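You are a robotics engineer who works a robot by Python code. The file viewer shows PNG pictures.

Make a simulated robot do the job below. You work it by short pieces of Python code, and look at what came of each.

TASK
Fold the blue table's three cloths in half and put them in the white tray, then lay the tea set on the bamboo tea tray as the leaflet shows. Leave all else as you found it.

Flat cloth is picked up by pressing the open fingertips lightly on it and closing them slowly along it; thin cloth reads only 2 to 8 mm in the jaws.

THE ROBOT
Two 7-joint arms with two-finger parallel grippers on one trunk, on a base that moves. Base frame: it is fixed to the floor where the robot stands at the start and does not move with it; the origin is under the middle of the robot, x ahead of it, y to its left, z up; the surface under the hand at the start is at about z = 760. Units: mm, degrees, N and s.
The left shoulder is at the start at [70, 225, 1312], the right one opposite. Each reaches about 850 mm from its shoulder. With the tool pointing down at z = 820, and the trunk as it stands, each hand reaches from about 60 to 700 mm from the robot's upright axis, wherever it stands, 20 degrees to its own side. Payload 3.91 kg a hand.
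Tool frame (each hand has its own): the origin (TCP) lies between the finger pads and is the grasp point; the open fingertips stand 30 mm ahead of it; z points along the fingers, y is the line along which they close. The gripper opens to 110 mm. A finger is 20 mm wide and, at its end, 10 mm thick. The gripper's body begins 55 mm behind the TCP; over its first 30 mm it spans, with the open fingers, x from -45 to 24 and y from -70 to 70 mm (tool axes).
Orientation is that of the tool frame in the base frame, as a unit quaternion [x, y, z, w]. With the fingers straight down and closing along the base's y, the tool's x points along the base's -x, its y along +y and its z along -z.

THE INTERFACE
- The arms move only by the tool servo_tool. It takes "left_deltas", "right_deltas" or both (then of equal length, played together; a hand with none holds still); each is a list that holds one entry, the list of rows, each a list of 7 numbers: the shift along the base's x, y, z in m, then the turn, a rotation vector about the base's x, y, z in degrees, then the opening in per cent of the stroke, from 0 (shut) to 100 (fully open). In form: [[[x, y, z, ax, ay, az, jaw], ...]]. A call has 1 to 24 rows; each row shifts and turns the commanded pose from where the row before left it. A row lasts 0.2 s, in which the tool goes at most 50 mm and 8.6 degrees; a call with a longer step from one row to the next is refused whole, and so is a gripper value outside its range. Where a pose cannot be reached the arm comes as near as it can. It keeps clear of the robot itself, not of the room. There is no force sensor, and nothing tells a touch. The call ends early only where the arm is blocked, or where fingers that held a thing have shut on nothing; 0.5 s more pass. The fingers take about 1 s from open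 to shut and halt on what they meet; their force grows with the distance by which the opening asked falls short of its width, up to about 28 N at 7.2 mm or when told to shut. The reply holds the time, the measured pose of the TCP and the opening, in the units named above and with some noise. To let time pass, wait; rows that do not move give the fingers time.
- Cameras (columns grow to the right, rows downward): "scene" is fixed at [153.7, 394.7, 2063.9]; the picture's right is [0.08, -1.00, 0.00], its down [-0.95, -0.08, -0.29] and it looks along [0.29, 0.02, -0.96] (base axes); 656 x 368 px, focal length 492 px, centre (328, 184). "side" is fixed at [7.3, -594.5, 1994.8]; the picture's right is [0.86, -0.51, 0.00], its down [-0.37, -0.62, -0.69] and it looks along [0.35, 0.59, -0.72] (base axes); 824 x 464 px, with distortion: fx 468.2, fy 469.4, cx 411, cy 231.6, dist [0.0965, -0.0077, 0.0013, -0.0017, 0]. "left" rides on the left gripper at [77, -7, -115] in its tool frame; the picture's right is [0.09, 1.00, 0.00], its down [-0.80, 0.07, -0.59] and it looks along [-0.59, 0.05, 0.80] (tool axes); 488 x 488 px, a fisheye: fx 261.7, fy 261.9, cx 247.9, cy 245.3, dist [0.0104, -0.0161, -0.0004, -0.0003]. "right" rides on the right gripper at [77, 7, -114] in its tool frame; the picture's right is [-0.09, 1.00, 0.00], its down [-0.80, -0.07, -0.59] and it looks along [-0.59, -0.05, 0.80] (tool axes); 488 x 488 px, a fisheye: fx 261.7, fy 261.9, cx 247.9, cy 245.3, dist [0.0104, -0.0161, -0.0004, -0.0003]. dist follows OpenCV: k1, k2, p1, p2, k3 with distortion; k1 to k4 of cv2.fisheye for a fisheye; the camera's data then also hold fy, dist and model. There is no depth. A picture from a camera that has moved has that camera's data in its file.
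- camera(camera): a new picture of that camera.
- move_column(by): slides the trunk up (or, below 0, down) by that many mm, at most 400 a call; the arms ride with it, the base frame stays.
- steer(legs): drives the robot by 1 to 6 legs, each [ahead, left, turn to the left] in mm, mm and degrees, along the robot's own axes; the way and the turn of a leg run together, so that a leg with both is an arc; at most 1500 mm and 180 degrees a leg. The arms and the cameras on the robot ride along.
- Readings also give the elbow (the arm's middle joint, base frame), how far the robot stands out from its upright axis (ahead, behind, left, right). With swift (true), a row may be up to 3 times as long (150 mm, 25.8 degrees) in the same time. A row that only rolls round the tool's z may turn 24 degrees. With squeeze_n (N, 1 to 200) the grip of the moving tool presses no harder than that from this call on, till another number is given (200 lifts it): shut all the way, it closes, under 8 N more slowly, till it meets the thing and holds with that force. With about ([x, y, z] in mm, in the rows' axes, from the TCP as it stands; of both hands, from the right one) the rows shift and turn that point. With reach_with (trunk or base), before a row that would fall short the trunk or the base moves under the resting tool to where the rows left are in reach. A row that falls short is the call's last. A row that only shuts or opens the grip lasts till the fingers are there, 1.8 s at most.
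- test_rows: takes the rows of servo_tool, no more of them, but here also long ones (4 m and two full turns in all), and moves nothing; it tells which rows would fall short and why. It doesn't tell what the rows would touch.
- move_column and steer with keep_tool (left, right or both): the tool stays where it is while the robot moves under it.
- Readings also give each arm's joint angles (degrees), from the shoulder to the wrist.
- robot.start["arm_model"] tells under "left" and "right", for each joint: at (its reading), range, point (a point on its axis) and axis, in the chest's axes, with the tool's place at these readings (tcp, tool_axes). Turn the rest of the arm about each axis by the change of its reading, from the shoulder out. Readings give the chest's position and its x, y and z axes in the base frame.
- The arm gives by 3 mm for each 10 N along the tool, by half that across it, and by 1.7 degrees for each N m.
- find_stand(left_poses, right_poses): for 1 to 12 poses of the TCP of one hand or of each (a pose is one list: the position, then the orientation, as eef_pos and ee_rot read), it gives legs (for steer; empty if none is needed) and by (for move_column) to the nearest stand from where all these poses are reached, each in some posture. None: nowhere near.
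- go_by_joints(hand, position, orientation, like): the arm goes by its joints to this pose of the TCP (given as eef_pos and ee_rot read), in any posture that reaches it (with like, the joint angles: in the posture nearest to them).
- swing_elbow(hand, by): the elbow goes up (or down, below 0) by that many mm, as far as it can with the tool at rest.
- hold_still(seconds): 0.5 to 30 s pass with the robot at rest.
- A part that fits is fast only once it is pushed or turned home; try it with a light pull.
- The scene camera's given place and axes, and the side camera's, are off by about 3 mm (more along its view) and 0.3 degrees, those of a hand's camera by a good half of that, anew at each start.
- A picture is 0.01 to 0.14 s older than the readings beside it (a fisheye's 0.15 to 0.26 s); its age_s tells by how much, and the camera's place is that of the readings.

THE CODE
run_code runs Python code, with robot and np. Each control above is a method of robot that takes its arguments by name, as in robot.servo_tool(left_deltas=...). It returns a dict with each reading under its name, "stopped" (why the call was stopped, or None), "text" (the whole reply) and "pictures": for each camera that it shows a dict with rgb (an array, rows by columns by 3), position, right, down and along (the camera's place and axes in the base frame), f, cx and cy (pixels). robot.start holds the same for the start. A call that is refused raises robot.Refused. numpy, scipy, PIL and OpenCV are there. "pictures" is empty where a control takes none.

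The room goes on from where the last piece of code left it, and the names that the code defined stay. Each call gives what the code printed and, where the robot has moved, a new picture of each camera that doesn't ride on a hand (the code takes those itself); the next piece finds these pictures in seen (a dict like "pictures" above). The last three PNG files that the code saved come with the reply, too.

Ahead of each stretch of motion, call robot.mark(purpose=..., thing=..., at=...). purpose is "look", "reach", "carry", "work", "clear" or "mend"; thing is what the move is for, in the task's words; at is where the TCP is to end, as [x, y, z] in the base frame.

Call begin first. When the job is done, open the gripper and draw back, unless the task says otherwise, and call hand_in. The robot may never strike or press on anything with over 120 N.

Request:
begin()

```text
The code runs in /workdir/runs/start0.
t: 0.0
left_eef_pos: [295.8, 388.9, 930.3]
left_ee_rot: [0.0, 1.0, 0.0, 0.0]
left_opening: 109.9
left_joint angles: [-49.3, 81.4, 27.3, 122.4, -73.8, -16.6, 114.6]
left_elbow: [55.0, 523.0, 1276.0]
right_eef_pos: [373.8, 33.8, 961.6]
right_ee_rot: [0.001, 1.0, -0.001, -0.001]
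right_opening: 109.9
right_joint angles: [7.3, -3.8, -42.1, 107.1, 4.9, -115.1, 37.9]
right_elbow: [123.0, -192.0, 1018.0]
trunk travel left (down, up): [-807.0, 133.0]
robot x, y, heading: [-0.7, 0.7, -0.1]
stands out: [430.0, 260.0, 600.0, 280.0]
chest position: [3.1, 2.8, 1312.1]
chest axes: [[1.0, 0.0, -0.0024], [0.0, 1.0, -0.0022], [0.0024, 0.0022, 1.0]]
at 0 s; pictures: scene, side
```

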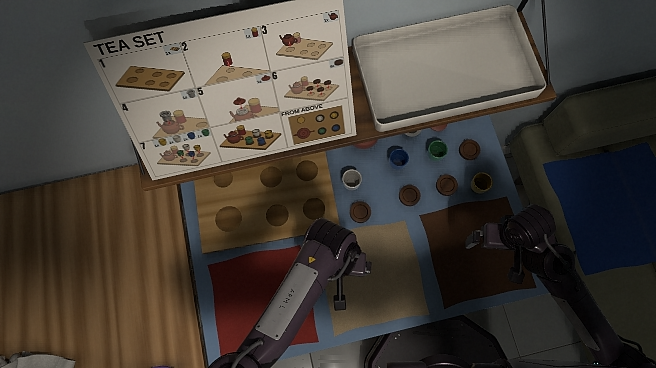

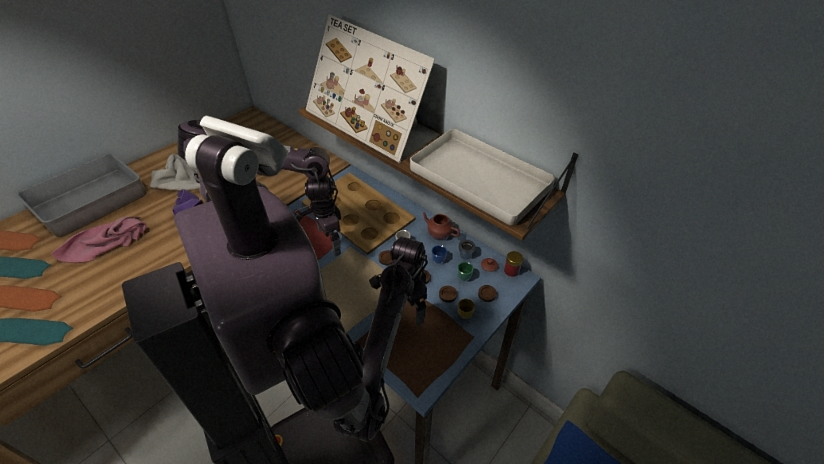

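```python
from PIL import Image
import cv2, json
S=robot.start
print([k for k in S.keys()])
print(json.dumps(S['arm_model'],default=lambda o:o.tolist()))
for k,p in S['pictures'].items():
    print(k,{a:b for a,b in p.items() if a!='rgb'})
def up(rgb,box,s,name,gain=1.0):
    im=Image.fromarray(np.clip(rgb.astype(float)*gain,0,255).astype(np.uint8)).crop(box)
    im=im.resize((int(im.width*s),int(im.height*s)),Image.LANCZOS); im.save(name)
up(S['pictures']['scene']['rgb'],(75,0,375,190),5,'a.png',1.3)
L=robot.camera(camera='left'); R=robot.camera(camera='right')
print(L['text'])
lp=L['pictures']['left']; rp=R['pictures']['right']
up(lp['rgb'],(0,0,488,488),2,'l.png');up(rp['rgb'],(0,0,488,488),2,'r.png')
print({a:b for a,b in lp.items() if a!='rgb'})
```

```text
['stopped', 'text', 't', 'left_eef_pos', 'left_ee_rot', 'left_opening', 'left_joint angles', 'left_elbow', 'right_eef_pos', 'right_ee_rot', 'right_opening', 'right_joint angles', 'right_elbow', 'trunk travel left (down, up)', 'robot x, y, heading', 'stands out', 'chest position', 'chest axes', 'pictures', 'arm_model']
{"left": {"at": [-49.29, 81.41, 27.34, 122.39, -73.82, -16.63, 114.6], "range": [[-66.0, 170.0], [-23.0, 147.0], [-147.0, 147.0], [2.0, 144.0], [-84.0, 84.0], [-115.0, 115.0], [-172.0, 172.0]], "point": [[66.9, 152.2, 0.7], [66.9, 222.2, 0.8], [56.7, 311.2, -7.8], [51.5, 520.2, -35.3], [299.2, 403.4, -116.6], [290.6, 384.2, -188.5], [290.8, 384.4, -243.5]], "axis": [[0.0, -1.0, -0.0022], [0.6541, 0.0016, -0.7564], [0.113, -0.989, 0.0956], [-0.364, -0.1307, -0.9222], [-0.3998, -0.8723, 0.2814], [-0.9094, 0.416, -0.0023], [-0.0041, -0.0035, 1.0]], "slides": [false, false, false, false, false, false, false], "tcp": [291.4, 384.8, -378.5], "tool_axes": [[-1.0, -0.0002, -0.0041], [-0.0002, 1.0, 0.0035],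 [0.0041, 0.0035, -1.0]]}, "right": {"at": [7.31, -3.82, -42.08, 107.12, 4.86, -115.14, 37.87], "range": [[-66.0, 170.0], [-23.0, 147.0], [-147.0, 147.0], [2.0, 144.0], [-84.0, 84.0], [-115.0, 115.0], [-172.0, 172.0]], "point": [[66.9, -157.8, 0.0], [66.9, -227.8, -0.1], [78.5, -221.6, -89.2], [120.3, -193.8, -294.1], [315.1, -12.3, -190.5], [368.6, 29.2, -158.4], [368.8, 29.4, -213.4]], "axis": [[0.0, -1.0, -0.0022], [-0.9916, 0.0003, -0.1296], [0.1293, 0.0688, -0.9892], [0.671, -0.7406, 0.0362], [0.3385, 0.2624, -0.9036], [0.6126, -0.7904, -0.0001], [0.0031, 0.0025, -1.0]], "slides": [false, false, false, false, false, false, false], "tcp": [369.2, 29.7, -348.4], "tool_axes": [[-1.0, 0.0017, -0.0031], [0.0017, 1.0, 0.0025], [0.0031, 0.0025, -1.0]]}}
scene {'position': array([ 153.7,  394.7, 2063.9]), 'right': array([ 0.0821, -0.9966,  0.    ]), 'down': array([-0.9547, -0.0786, -0.2871]), 'along': array([ 0.2861,  0.0236, -0.9579]), 'f': 491.7, 'cx': 328.0, 'cy': 184.0, 'age_s': 0.047}
right {'position': array([ 297.2,   40.7, 1076.2]), 'right': array([0.0913, 0.9959, 0.    ]), 'down': array([ 0.8022, -0.0735,  0.5926]), 'along': array([ 0.59  , -0.054 , -0.8056]), 'f': 261.7, 'cx': 247.9, 'cy': 245.3, 'fy': 261.9, 'dist': array([ 0.0104, -0.0161, -0.0004, -0.0003]), 'model': 'fisheye', 'age_s': 0.166}
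left {'position': array([ 220.1,  381.3, 1045.9]), 'right': array([-0.0864,  0.9963,  0.0014]), 'down': array([0.8018, 0.0687, 0.5936]), 'along': array([ 0.5913,  0.0524, -0.8047]), 'f': 261.7, 'cx': 247.9, 'cy': 245.3, 'fy': 261.9, 'dist': array([ 0.0104, -0.0161, -0.0004, -0.0003]), 'model': 'fisheye', 'age_s': 0.167}
side {'position': array([   7.3, -594.5, 1994.8]), 'right': array([ 0.8595, -0.5111,  0.    ]), 'down': array([-0.37  , -0.6223, -0.6898]), 'along': array([ 0.3526,  0.5929, -0.724 ]), 'f': 468.2, 'cx': 411.0, 'cy': 231.6, 'fy': 469.4, 'dist': array([ 0.0965, -0.0077,  0.0013, -0.0017,  0.    ]), 'model': 'radial', 'age_s': 0.022}
taken
{'position': array([ 220.1,  381.3, 1045.9]), 'right': array([-0.0864,  0.9963,  0.0014]), 'down': array([0.8018, 0.0687, 0.5936]), 'along': array([ 0.5913,  0.0524, -0.8047]), 'f': 261.7, 'cx': 247.9, 'cy': 245.3, 'fy': 261.9, 'dist': array([ 0.0104, -0.0161, -0.0004, -0.0003]), 'model': 'fisheye', 'age_s': 0.167}
at 0 s; pictures: a.png, l.png, r.png
```

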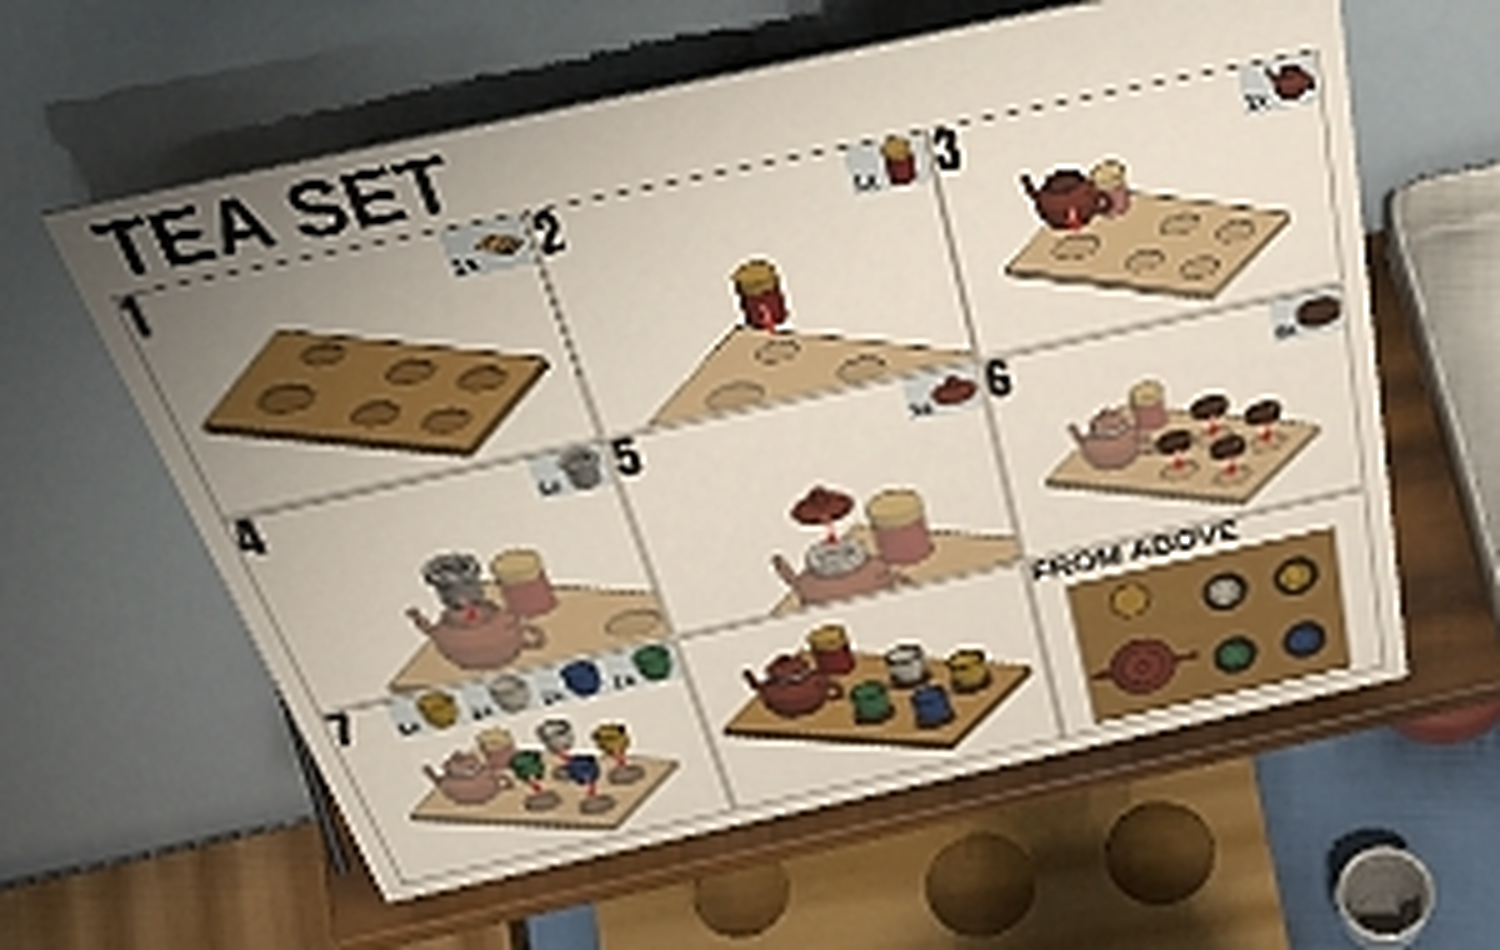

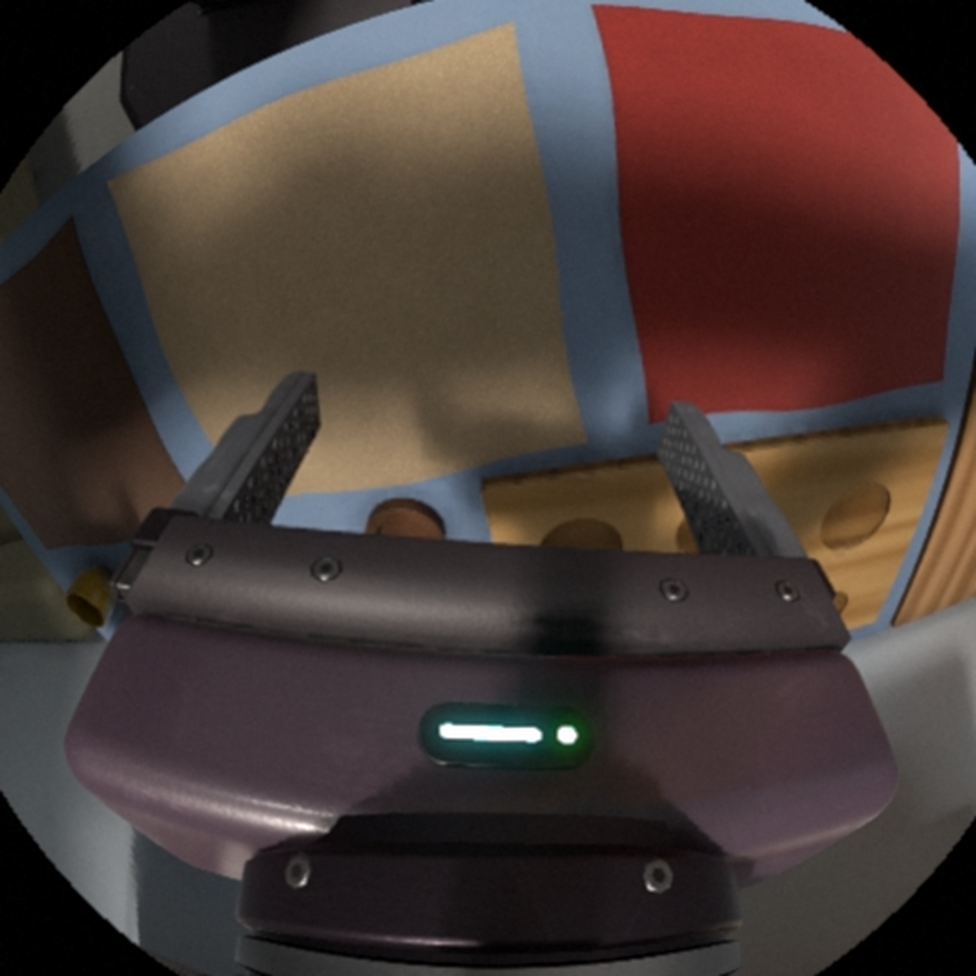

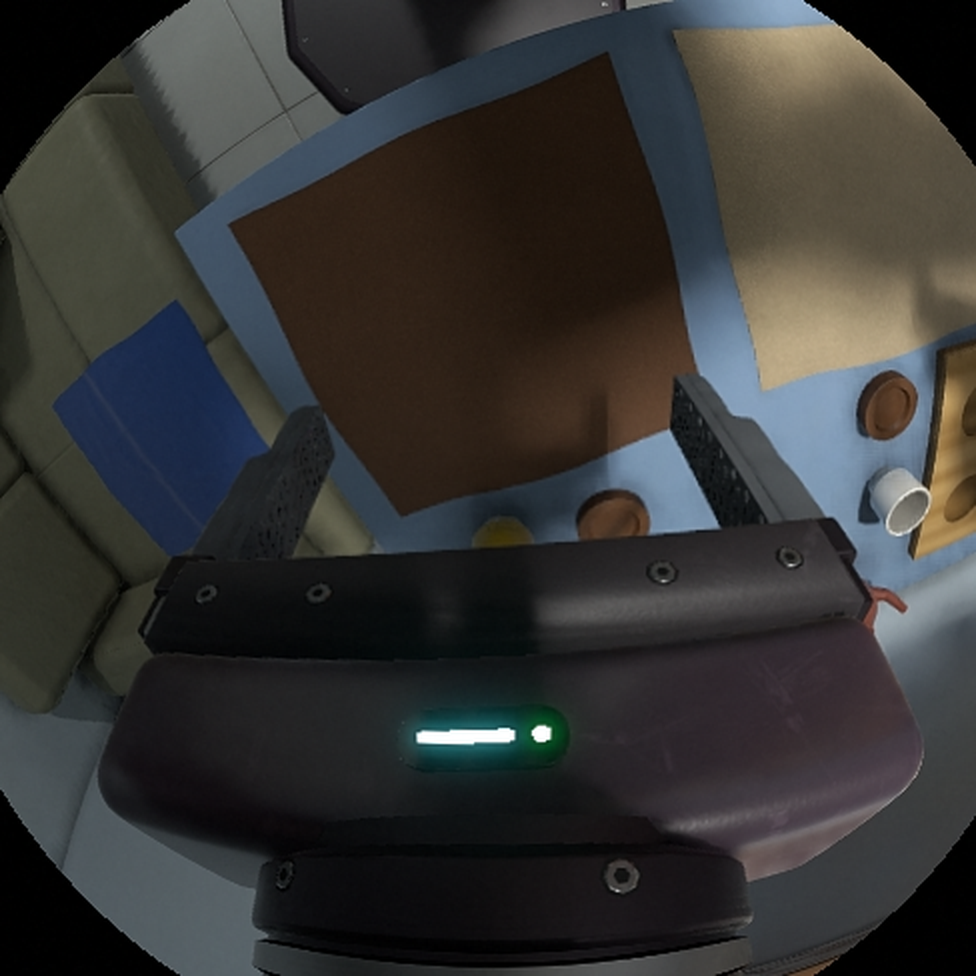

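```python
from scipy.spatial.transform import Rotation as Rot
from PIL import ImageDraw
def proj(c,P):
    P=np.atleast_2d(np.array(P,float)); d=P-c['position']
    X=np.stack([d@c['right'],d@c['down'],d@c['along']],1)
    fy=c.get('fy',c['f']); m=c.get('model')
    if m=='fisheye':
        r=np.hypot(X[:,0],X[:,1]); th=np.arctan2(r,X[:,2]); k=c['dist']
        td=th*(1+k[0]*th**2+k[1]*th**4+k[2]*th**6+k[3]*th**8)
        x=X[:,0]/np.maximum(r,1e-9)*td; y=X[:,1]/np.maximum(r,1e-9)*td
    else:
        x=X[:,0]/X[:,2]; y=X[:,1]/X[:,2]
        if m=='radial':
            k1,k2,p1,p2,k3=c['dist']; r2=x*x+y*y; q=1+k1*r2+k2*r2**2+k3*r2**3
            x,y=x*q+2*p1*x*y+p2*(r2+2*x*x), y*q+p1*(r2+2*y*y)+2*p2*x*y
    return np.stack([c['cx']+c['f']*x,c['cy']+fy*y],1)
def ray(c,uv):
    fy=c.get('fy',c['f']); m=c.get('model')
    x=(uv[0]-c['cx'])/c['f']; y=(uv[1]-c['cy'])/fy
    if m=='fisheye':
        td=np.hypot(x,y); th=td; k=c['dist']
        for i in range(30): th=td/(1+k[0]*th**2+k[1]*th**4+k[2]*th**6+k[3]*th**8)
        v=np.array([x/max(td,1e-9)*np.sin(th),y/max(td,1e-9)*np.sin(th),np.cos(th)])
    else:
        if m=='radial':
            k1,k2,p1,p2,k3=c['dist']; x0,y0=x,y
            for i in range(30):
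                r2=x*x+y*y; q=1+k1*r2+k2*r2**2+k3*r2**3
                x,y=(x0-2*p1*x*y-p2*(r2+2*x*x))/q,(y0-p1*(r2+2*y*y)-2*p2*x*y)/q
        v=np.array([x,y,1.])
    d=v[0]*c['right']+v[1]*c['down']+v[2]*c['along']
    return d/np.linalg.norm(d)
def hit(c,uv,z):
    d=ray(c,uv); return c['position']+d*(z-c['position'][2])/d[2]
def tri(*obs):
    A=np.zeros((3,3));b=np.zeros(3)
    for c,uv in obs:
        d=ray(c,uv);M=np.eye(3)-np.outer(d,d);A+=M;b+=M@c['position']
    P=np.linalg.solve(A,b)
    return P.round(1),[np.round(proj(c,P)[0]-uv,1).tolist() for c,uv in obs]
def cam(name,n=1):
    ps=[robot.camera(camera=name)['pictures'][name] for i in range(n)]
    p=dict(ps[-1]); p['rgb']=np.mean([q['rgb'].astype(float) for q in ps],0)
    for k in ('position','right','down','along'): p[k]=np.mean([q[k] for q in ps],0)
    return p
def gam(rgb,g): return (255*(np.clip(rgb,0,255)/255.)**g).astype(np.uint8)
def zoom(c,box,s,name,g=0.7,step=10,pts=None):
    im=Image.fromarray(gam(c['rgb'],g)).crop(box); im=im.resize((int(im.width*s),int(im.height*s)),Image.BICUBIC)
    d=ImageDraw.Draw(im)
    if step:
      for u in range((box[0]//step+1)*step,box[2],step):
        X=(u-box[0]+.5)*s; d.line([X,0,X,8],fill='yellow'); d.text((X-8,10),str(u),fill='yellow')
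      for v in range((box[1]//step+1)*step,box[3],step):
        Y=(v-box[1]+.5)*s; d.line([0,Y,8,Y],fill='yellow'); d.text((10,Y-5),str(v),fill='yellow')
    if pts is not None:
        for u,v in proj(c,pts):
            X=(u-box[0]+.5)*s;Y=(v-box[1]+.5)*s; d.ellipse([X-1.2,Y-1.2,X+1.2,Y+1.2],fill='magenta')
    im.save(name)
def ortho(c,z,xr,yr,s,name=None,g=0.7,step=50,pts=None):
    # top view: up = +x, left = +y
    xs=np.arange(xr[1],xr[0],-1/s); ys=np.arange(yr[1],yr[0],-1/s)
    Y,X=np.meshgrid(ys,xs); P=np.stack([X.ravel(),Y.ravel(),np.full(X.size,z)],1)
    uv=proj(c,P).reshape(X.shape+(2,)).astype(np.float32)
    o=cv2.remap(c['rgb'].astype(np.float32),uv[...,0],uv[...,1],cv2.INTER_CUBIC)
    if name:
        im=Image.fromarray(gam(o,g)); d=ImageDraw.Draw(im)
        for x in range(int(np.ceil(xr[0]/step))*step,int(xr[1]),step):
            v=(xr[1]-x)*s; d.text((2,v-5),str(x),fill='yellow')
            for y in range(int(np.ceil(yr[0]/step))*step,int(yr[1]),step):
                u=(yr[1]-y)*s; d.line([u-3,v,u+3,v],fill='cyan'); d.line([u,v-3,u,v+3],fill='cyan')
        for y in range(int(np.ceil(yr[0]/step))*step,int(yr[1]),step):
            d.text(((yr[1]-y)*s-8,2),str(y),fill='yellow')
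        if pts is not None:
            for p in pts:
                u=(yr[1]-p[1])*s;v=(xr[1]-p[0])*s; d.ellipse([u-1.2,v-1.2,u+1.2,v+1.2],fill='magenta')
        im.save(name)
    return o
sc0=cam('scene',8); sd0=cam('side',8); l0=cam('left',3); r0=cam('right',3)
zoom(sd0,(330,160,560,330),6,'a.png')
zoom(sc0,(320,100,540,250),6,'b.png')
ortho(sc0,760,(100,900),(-250,950),1.2,'c.png')
```

```text
at 0 s; pictures: a.png, b.png, c.png
```

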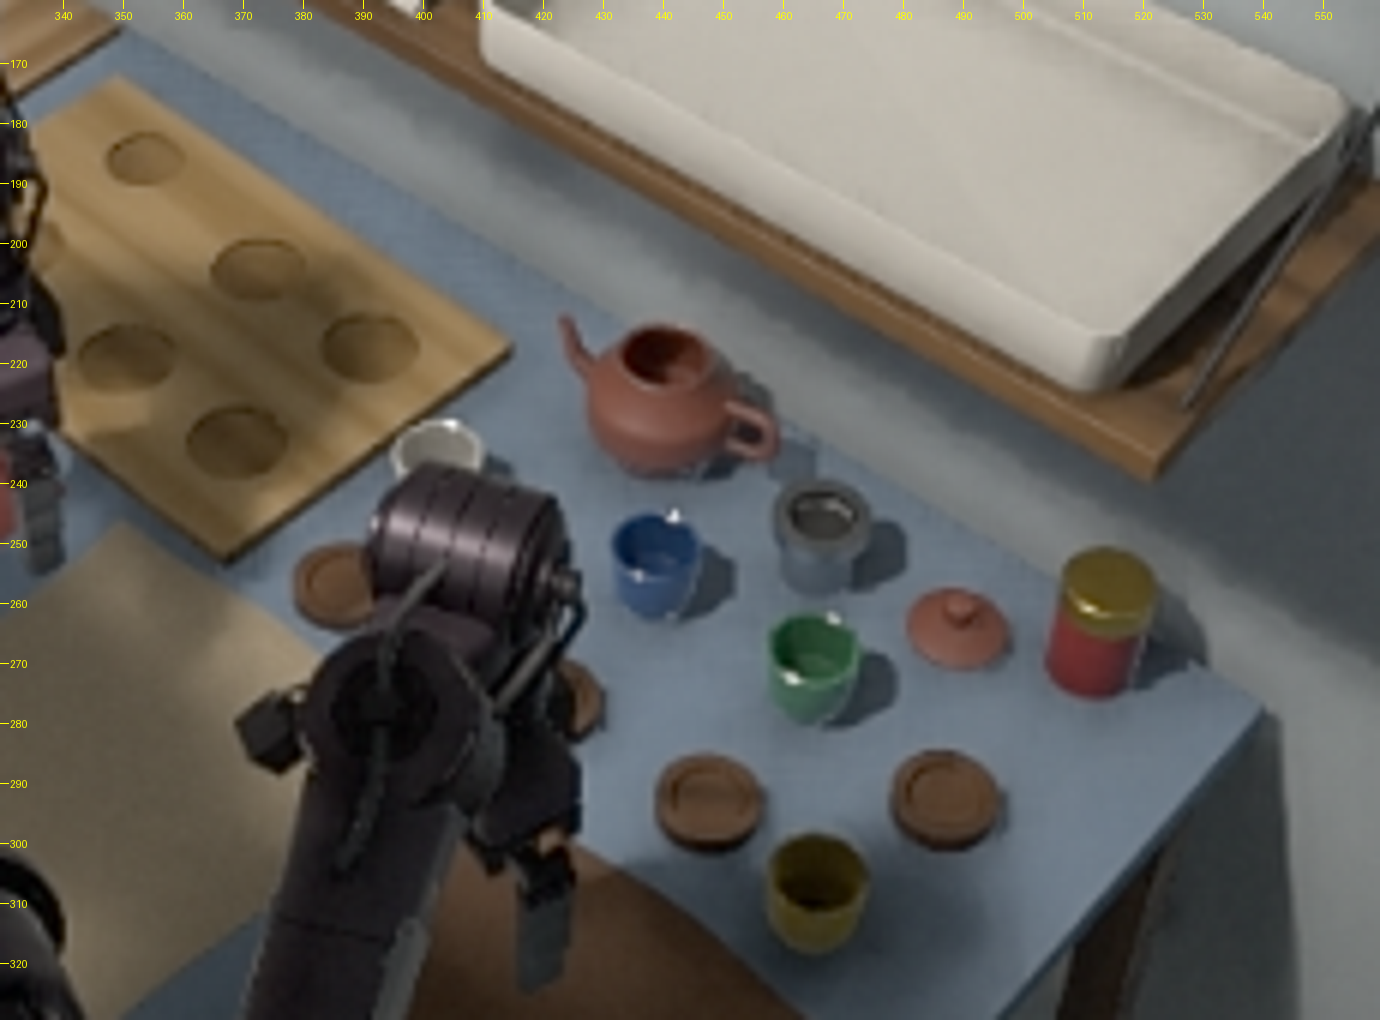

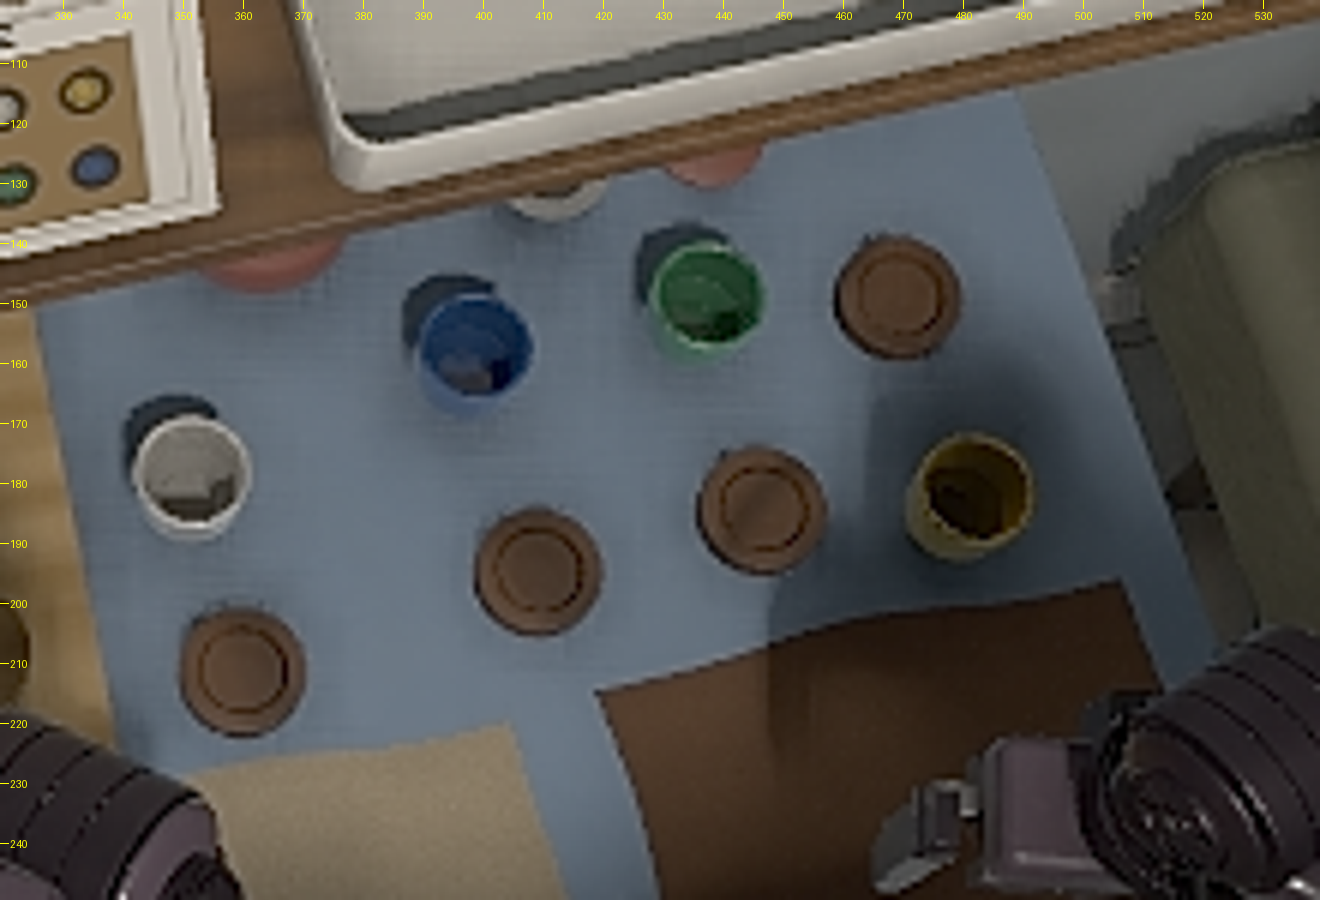

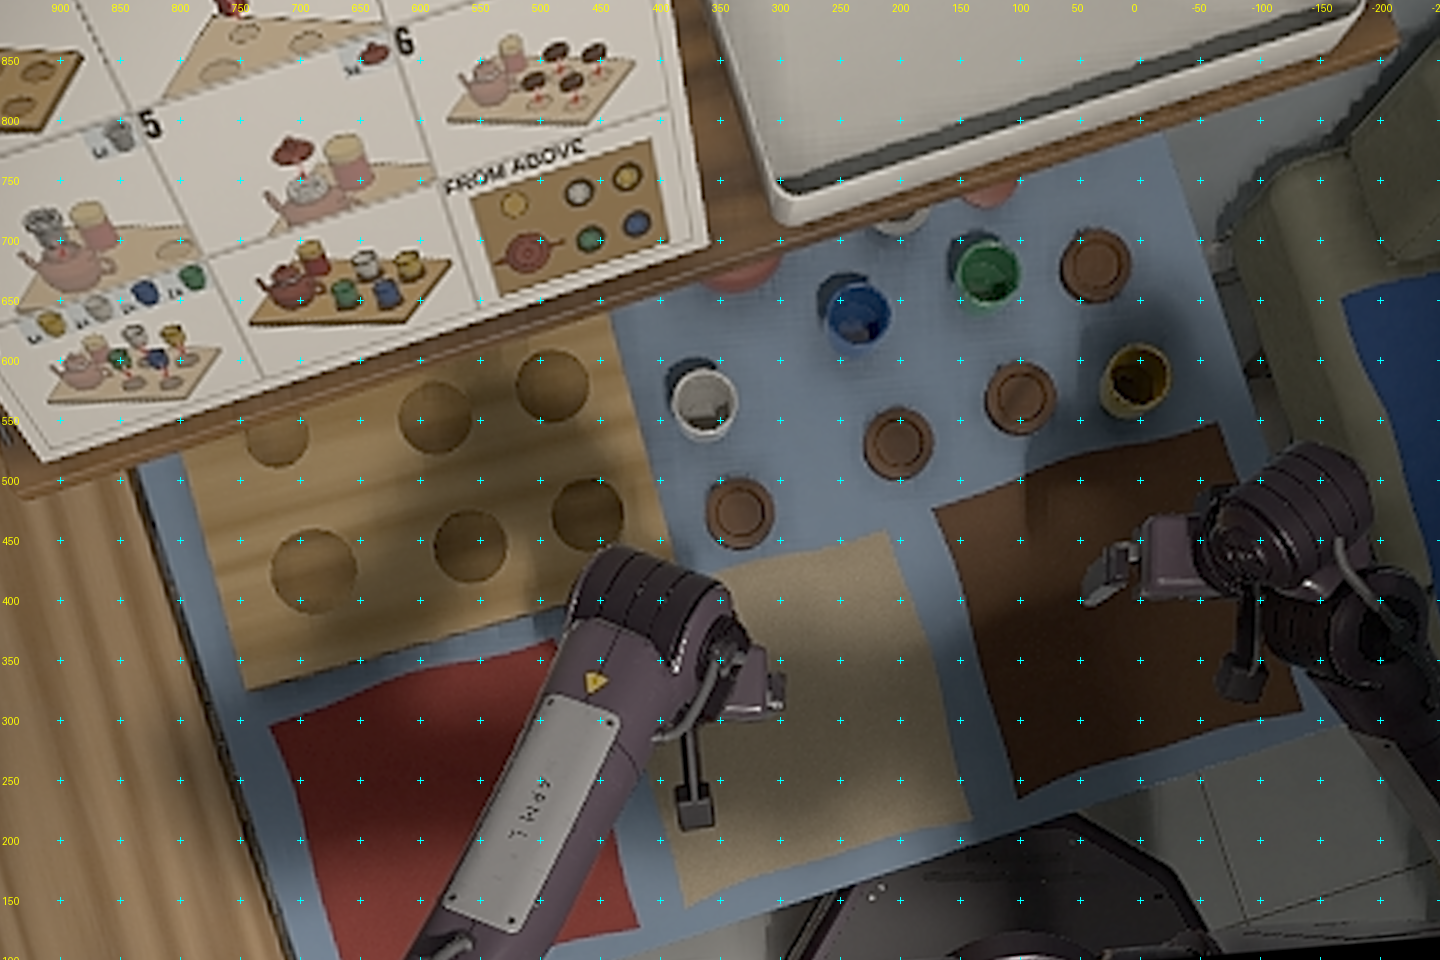

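```python
zoom(sd0,(390,110,600,250),6,'a.png')
zoom(sc0,(335,0,575,145),6,'b.png')
zoom(sd0,(270,0,470,190),5,'c.png')
```

```text
at 0 s; pictures: a.png, b.png, c.png
```

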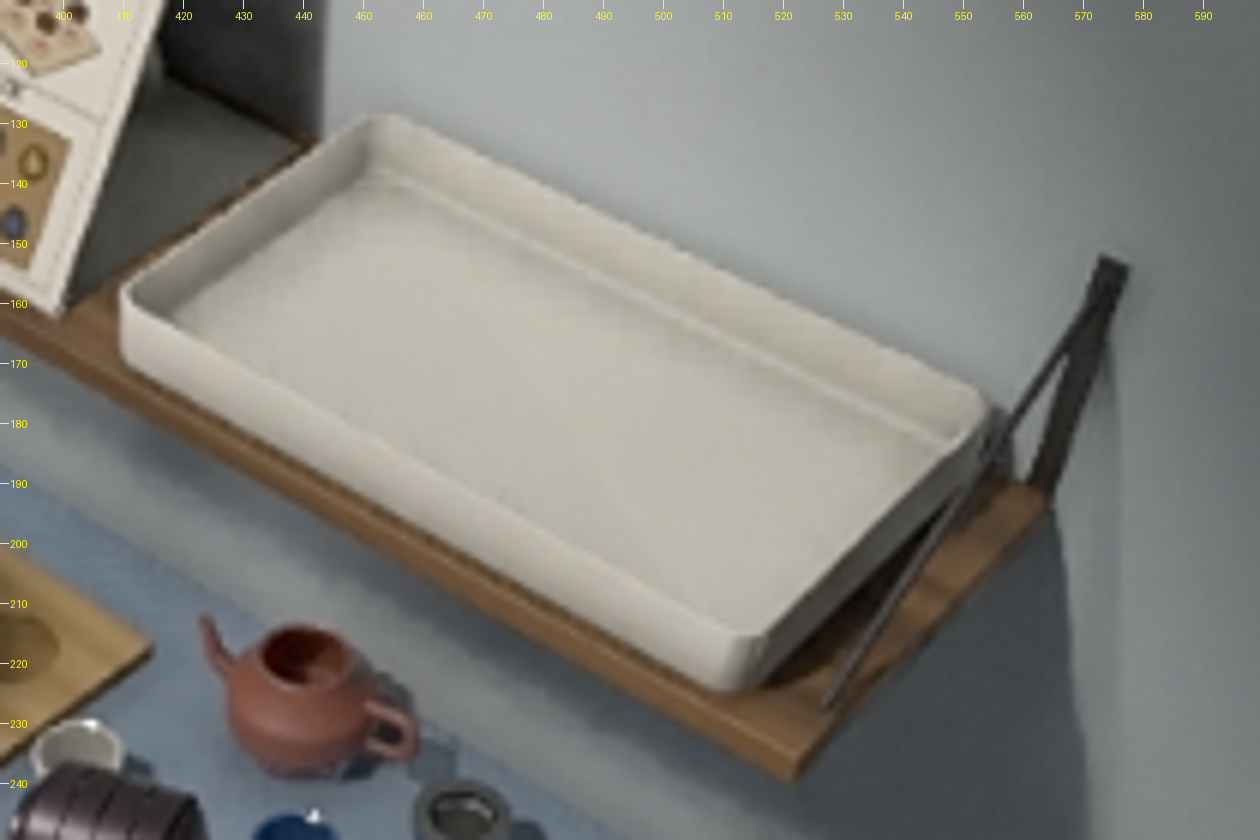

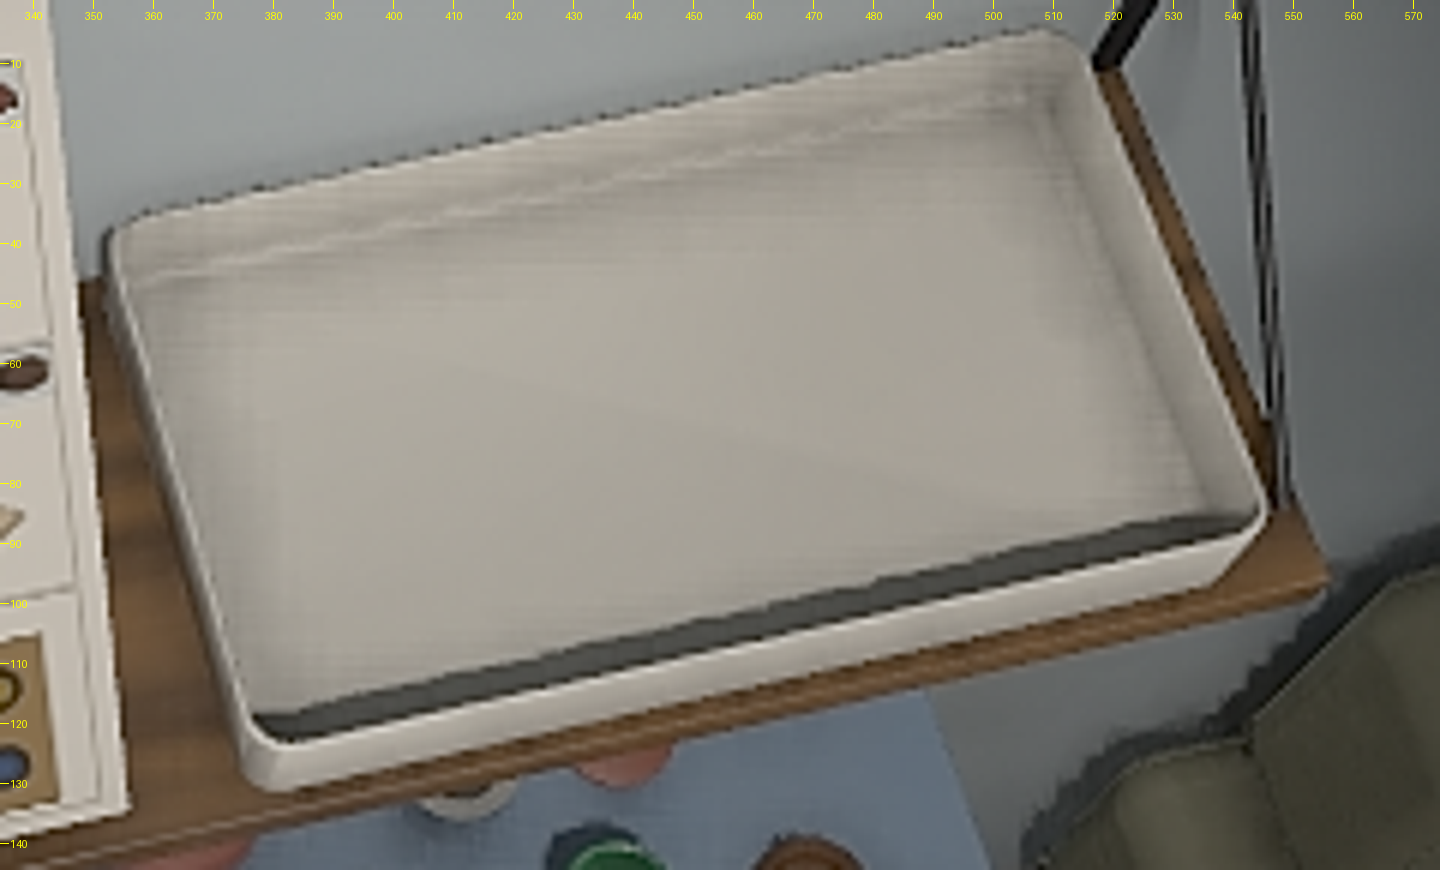

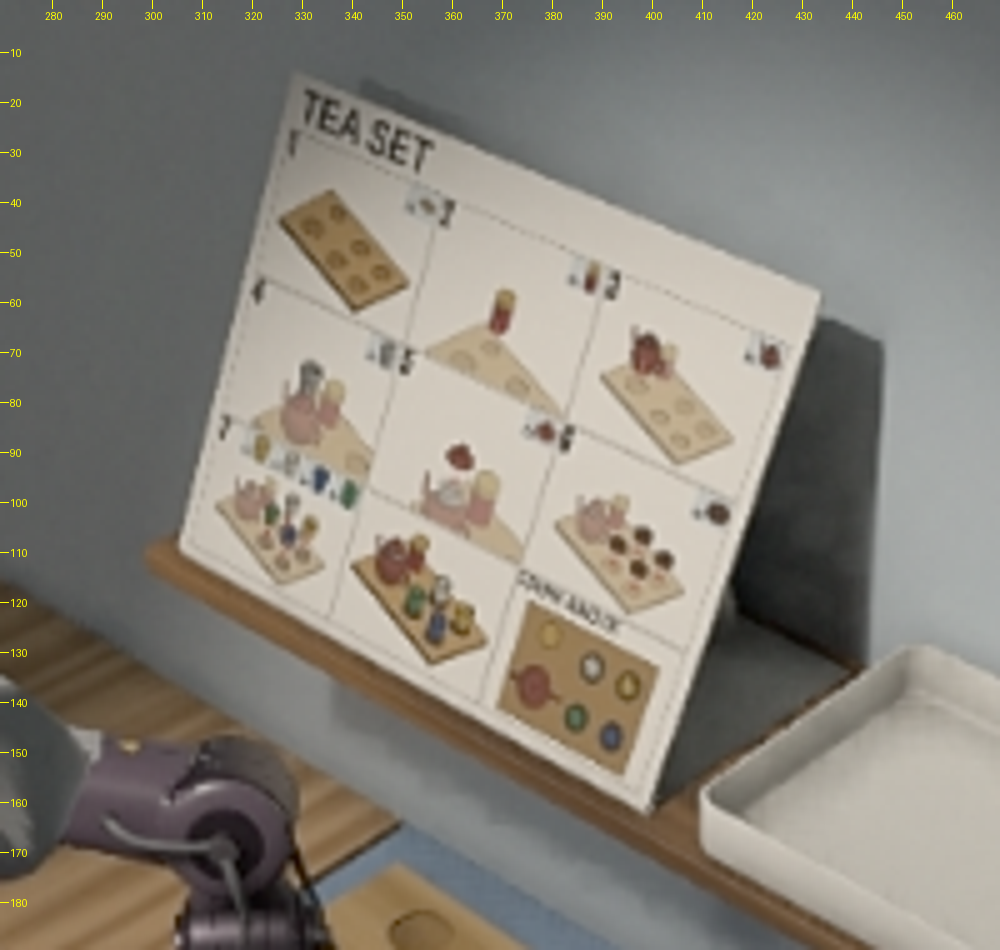

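```python
def Z(box,s,p): return (box[0]+p[0]/s-.5, box[1]+p[1]/s-.5)
A=(390,110);B=(335,0);C=(270,0)
print('shelf FR top',tri((sd0,Z(A,6,(797,760))),(sc0,Z(B,6,(1331,575)))))
print('shelf FR bot',tri((sd0,Z(A,6,(794,781))),(sc0,Z(B,6,(1321,595)))))
print('shelf BR',tri((sd0,Z(A,6,(1055,495))),(sc0,Z(B,6,(1117,66)))))
print('shelf FL',tri((sd0,Z(C,5,(146,553))),(sc0,Z((75,0),5,(330,935)))))
print('tray FL',tri((sd0,Z(A,6,(122,295))),(sc0,Z(B,6,(262,737)))))
print('tray FR',tri((sd0,Z(A,6,(745,638))),(sc0,Z(B,6,(1264,520)))))
print('tray BR',tri((sd0,Z(A,6,(988,400))),(sc0,Z(B,6,(1066,34)))))
print('tray BL',tri((sd0,Z(A,6,(380,114))),(sc0,Z(B,6,(113,230)))))
print('leaflet BR',tri((sd0,Z(C,5,(648,811))),(sc0,Z(B,6,(130,808)))))
print('leaflet TL',tri((sd0,Z(C,5,(296,72))),(sc0,Z((75,0),5,(42,212)))))
print('leaflet BL',tri((sd0,Z(C,5,(179,548))),(sc0,Z((75,0),5,(388,902)))))
A=(330,160);B=(320,100)
for n,a,b in [('blue',(656,548),(476,346)),('green',(813,652),(708,296)),('yellow',(818,872),(972,486)),('white',(437,452),(191,470)),
  ('s4',(945,794),(898,296)),('s3',(709,797),(763,508)),('s1',(343,580),(243,669))]:
    print(n,tri((sd0,Z(A,6,a)),(sc0,Z(B,6,b))))
ortho(l0,760,(0,700),(50,850),1.5,'a.png')
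ortho(r0,760,(100,800),(-250,550),1.5,'b.png')
ortho(sd0,760,(200,900),(-200,800),1.4,'c.png')
```

```text
shelf FR top (array([ 663.5,  -42.7, 1129.9]), [[0.6, -0.4], [-0.3, 0.8]])
shelf FR bot (array([ 662.2,  -44.4, 1118.6]), [[0.4, -0.2], [-0.2, 0.5]])
shelf BR (array([ 867.9,   25.1, 1131. ]), [[-0.2, 0.1], [0.1, -0.3]])
shelf FL (array([ 395.3,  788.1, 1128.3]), [[0.6, -0.2], [-0.3, 1.0]])
tray FL (array([ 553.8,  328.8, 1170.3]), [[0.4, -0.2], [-0.2, 0.6]])
tray FR (array([ 660.5,   -2.8, 1169.3]), [[0.6, -0.4], [-0.3, 0.8]])
tray BR (array([ 847.6,   59.1, 1171.9]), [[0.0, -0.0], [-0.0, 0.0]])
tray BL (array([ 742.3,  390.2, 1169.2]), [[0.0, -0.0], [-0.0, 0.1]])
leaflet BR (array([ 540.1,  369.3, 1137.2]), [[0.1, -0.1], [-0.0, 0.1]])
leaflet TL (array([ 551. ,  809. , 1396.5]), [[0.0, -0.0], [-0.0, 0.1]])
leaflet BL (array([ 408.9,  762.5, 1141.1]), [[0.2, -0.1], [-0.1, 0.3]])
blue (array([613.8, 242.5, 822.5]), [[0.3, -0.1], [-0.1, 0.4]])
green (array([647.1, 139.2, 820.1]), [[0.3, -0.2], [-0.1, 0.4]])
yellow (array([566.8,  21.9, 821.2]), [[0.3, -0.2], [-0.1, 0.4]])
white (array([544.6, 365.4, 825.3]), [[0.3, -0.1], [-0.1, 0.4]])
s4 (array([667.6,  45.2, 788.5]), [[0.1, -0.0], [-0.0, 0.1]])
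s3 (array([559.6, 106.2, 789.4]), [[0.2, -0.1], [-0.1, 0.2]])
s1 (array([465.4, 335.2, 790.8]), [[0.2, -0.1], [-0.1, 0.3]])
at 0 s; pictures: a.png, b.png, c.png
```

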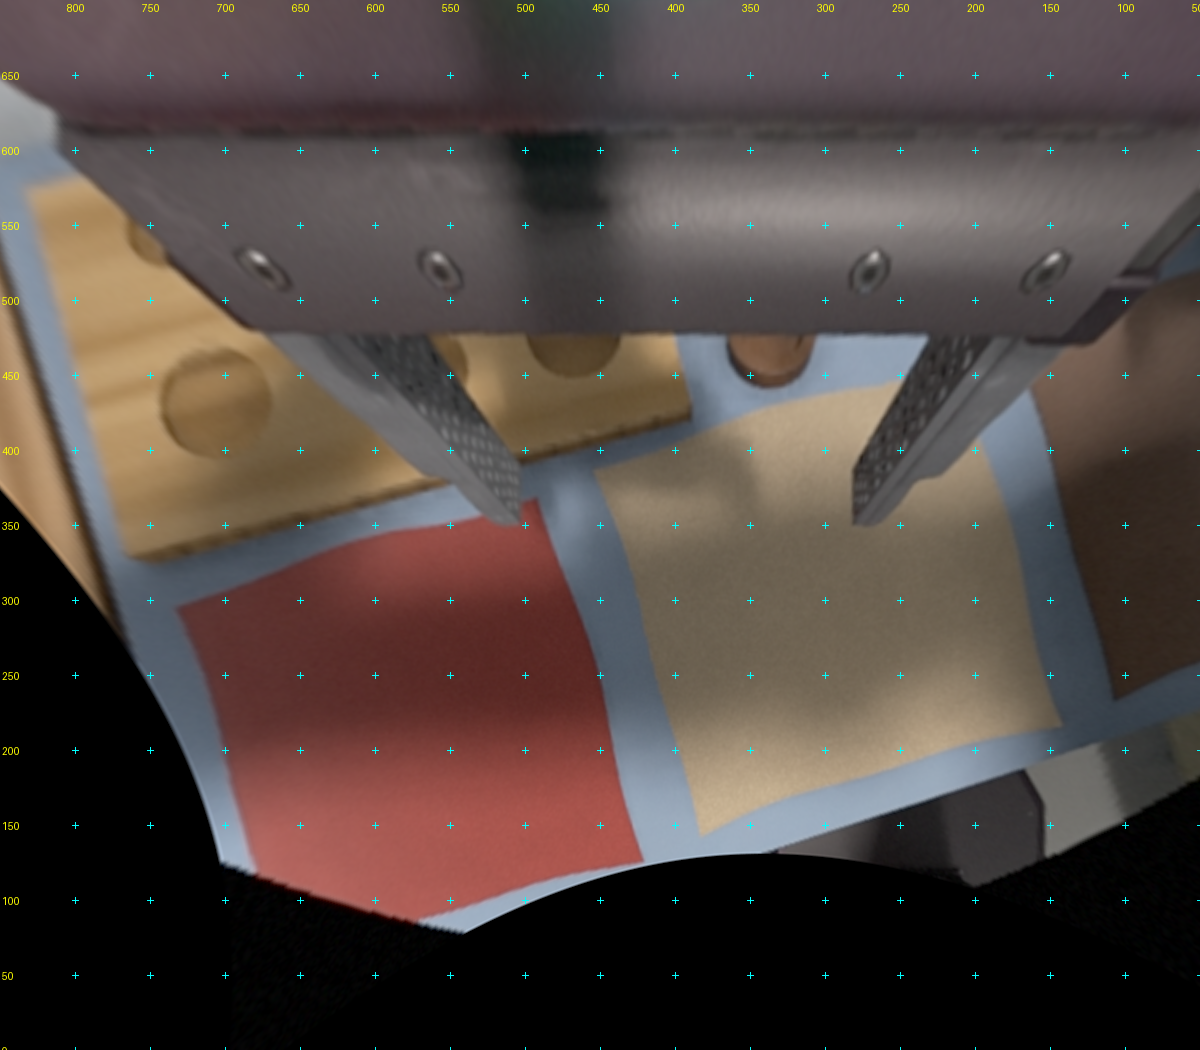

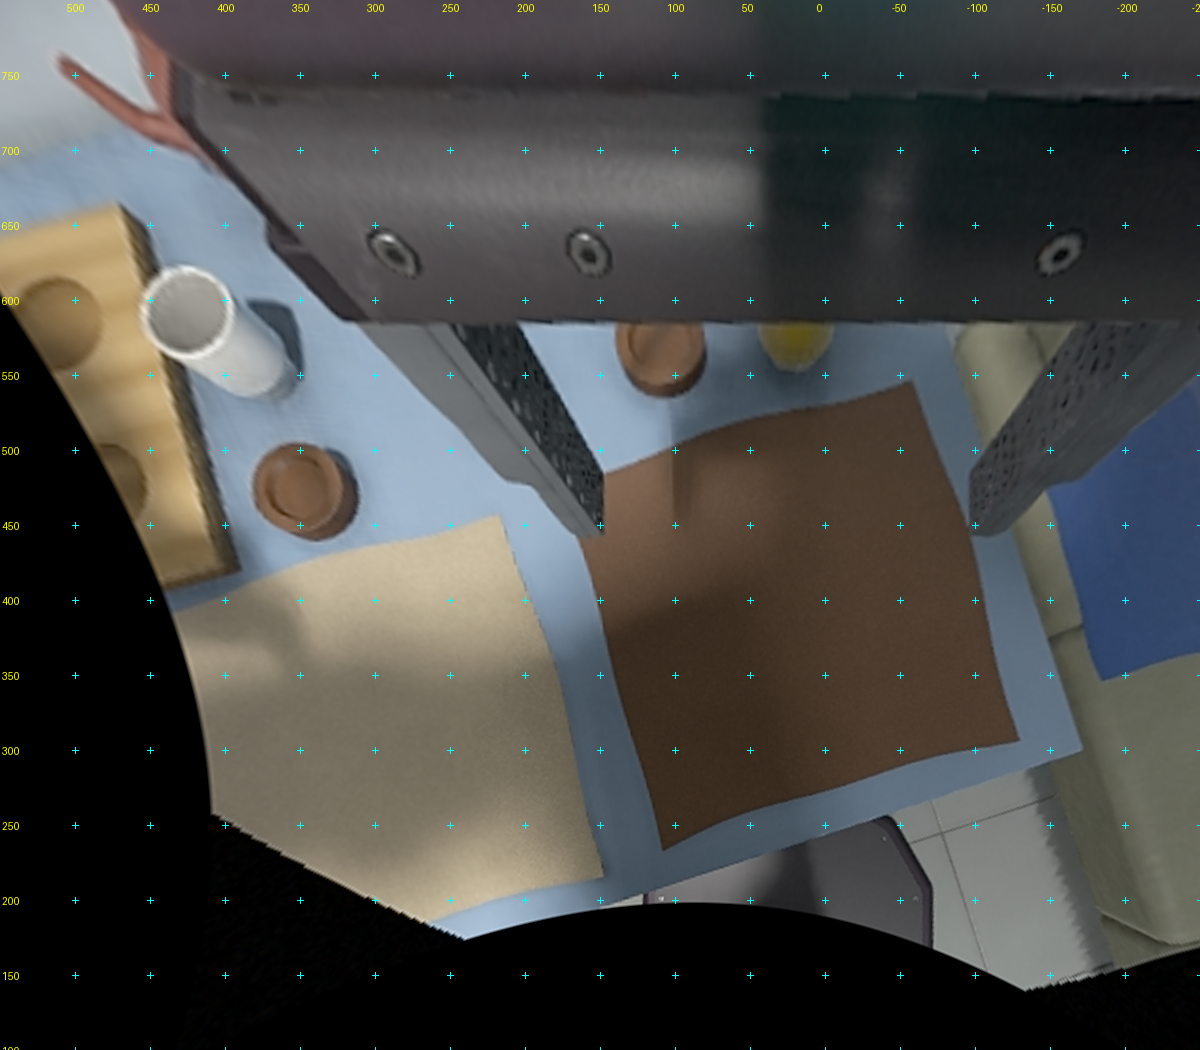

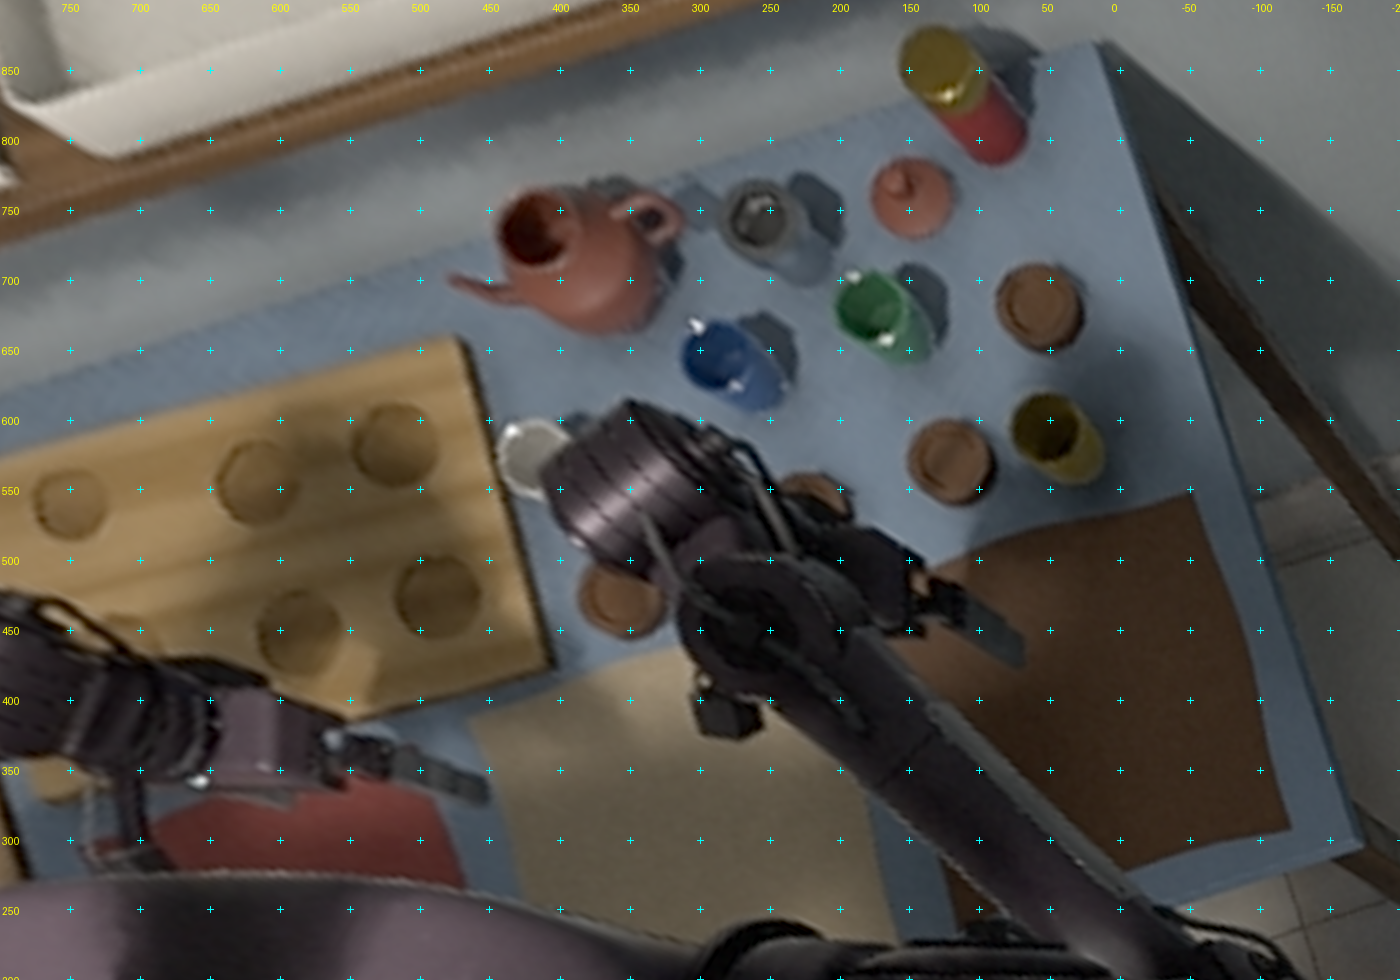

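```python
TH=np.radians(18.0)
U=np.array([np.cos(TH),np.sin(TH),0]);V=np.array([-np.sin(TH),np.cos(TH),0]);W=np.array([0,0,1.])
RT=np.stack([U,V,W],1)
def T2B(p): return np.array(p,float)@RT.T
def B2T(p): return np.array(p,float)@RT
def tcam(c):
    d=dict(c)
    for k in ('position','right','down','along'): d[k]=B2T(c[k])
    return d
guess={'tNL':(142,382),'tNR':(216,143),'tFL':(386,454),'tFR':(456,215),'rNR':(126,419),'rFR':(368,490),'rFL':(295,730),'bNL':(233,106),'bNR':(306,-131),'bFR':(547,-59),'bFL':(476,176),'TNR':(300,-171)}
cams={'sc':sc0,'sd':sd0,'l':l0,'r':r0}
rows=[]
for cn,c in cams.items():
    row=[]
    for n,g in guess.items():
        o=ortho(c,762,(g[0]-20,g[0]+20),(g[1]-20,g[1]+20),3)
        o=o[:120,:120]; o=(o-o.min())/(o.max()-o.min()+1e-6)*255
        o=np.ascontiguousarray(o.astype(np.uint8)); cv2.drawMarker(o,(60,60),(0,255,255),cv2.MARKER_CROSS,8); cv2.putText(o,n,(2,12),0,.4,(255,255,0))
        row.append(o)
    rows.append(np.hstack(row))
Image.fromarray(np.vstack(rows)).save('a.png')
```

```text
at 0 s; pictures: a.png
```

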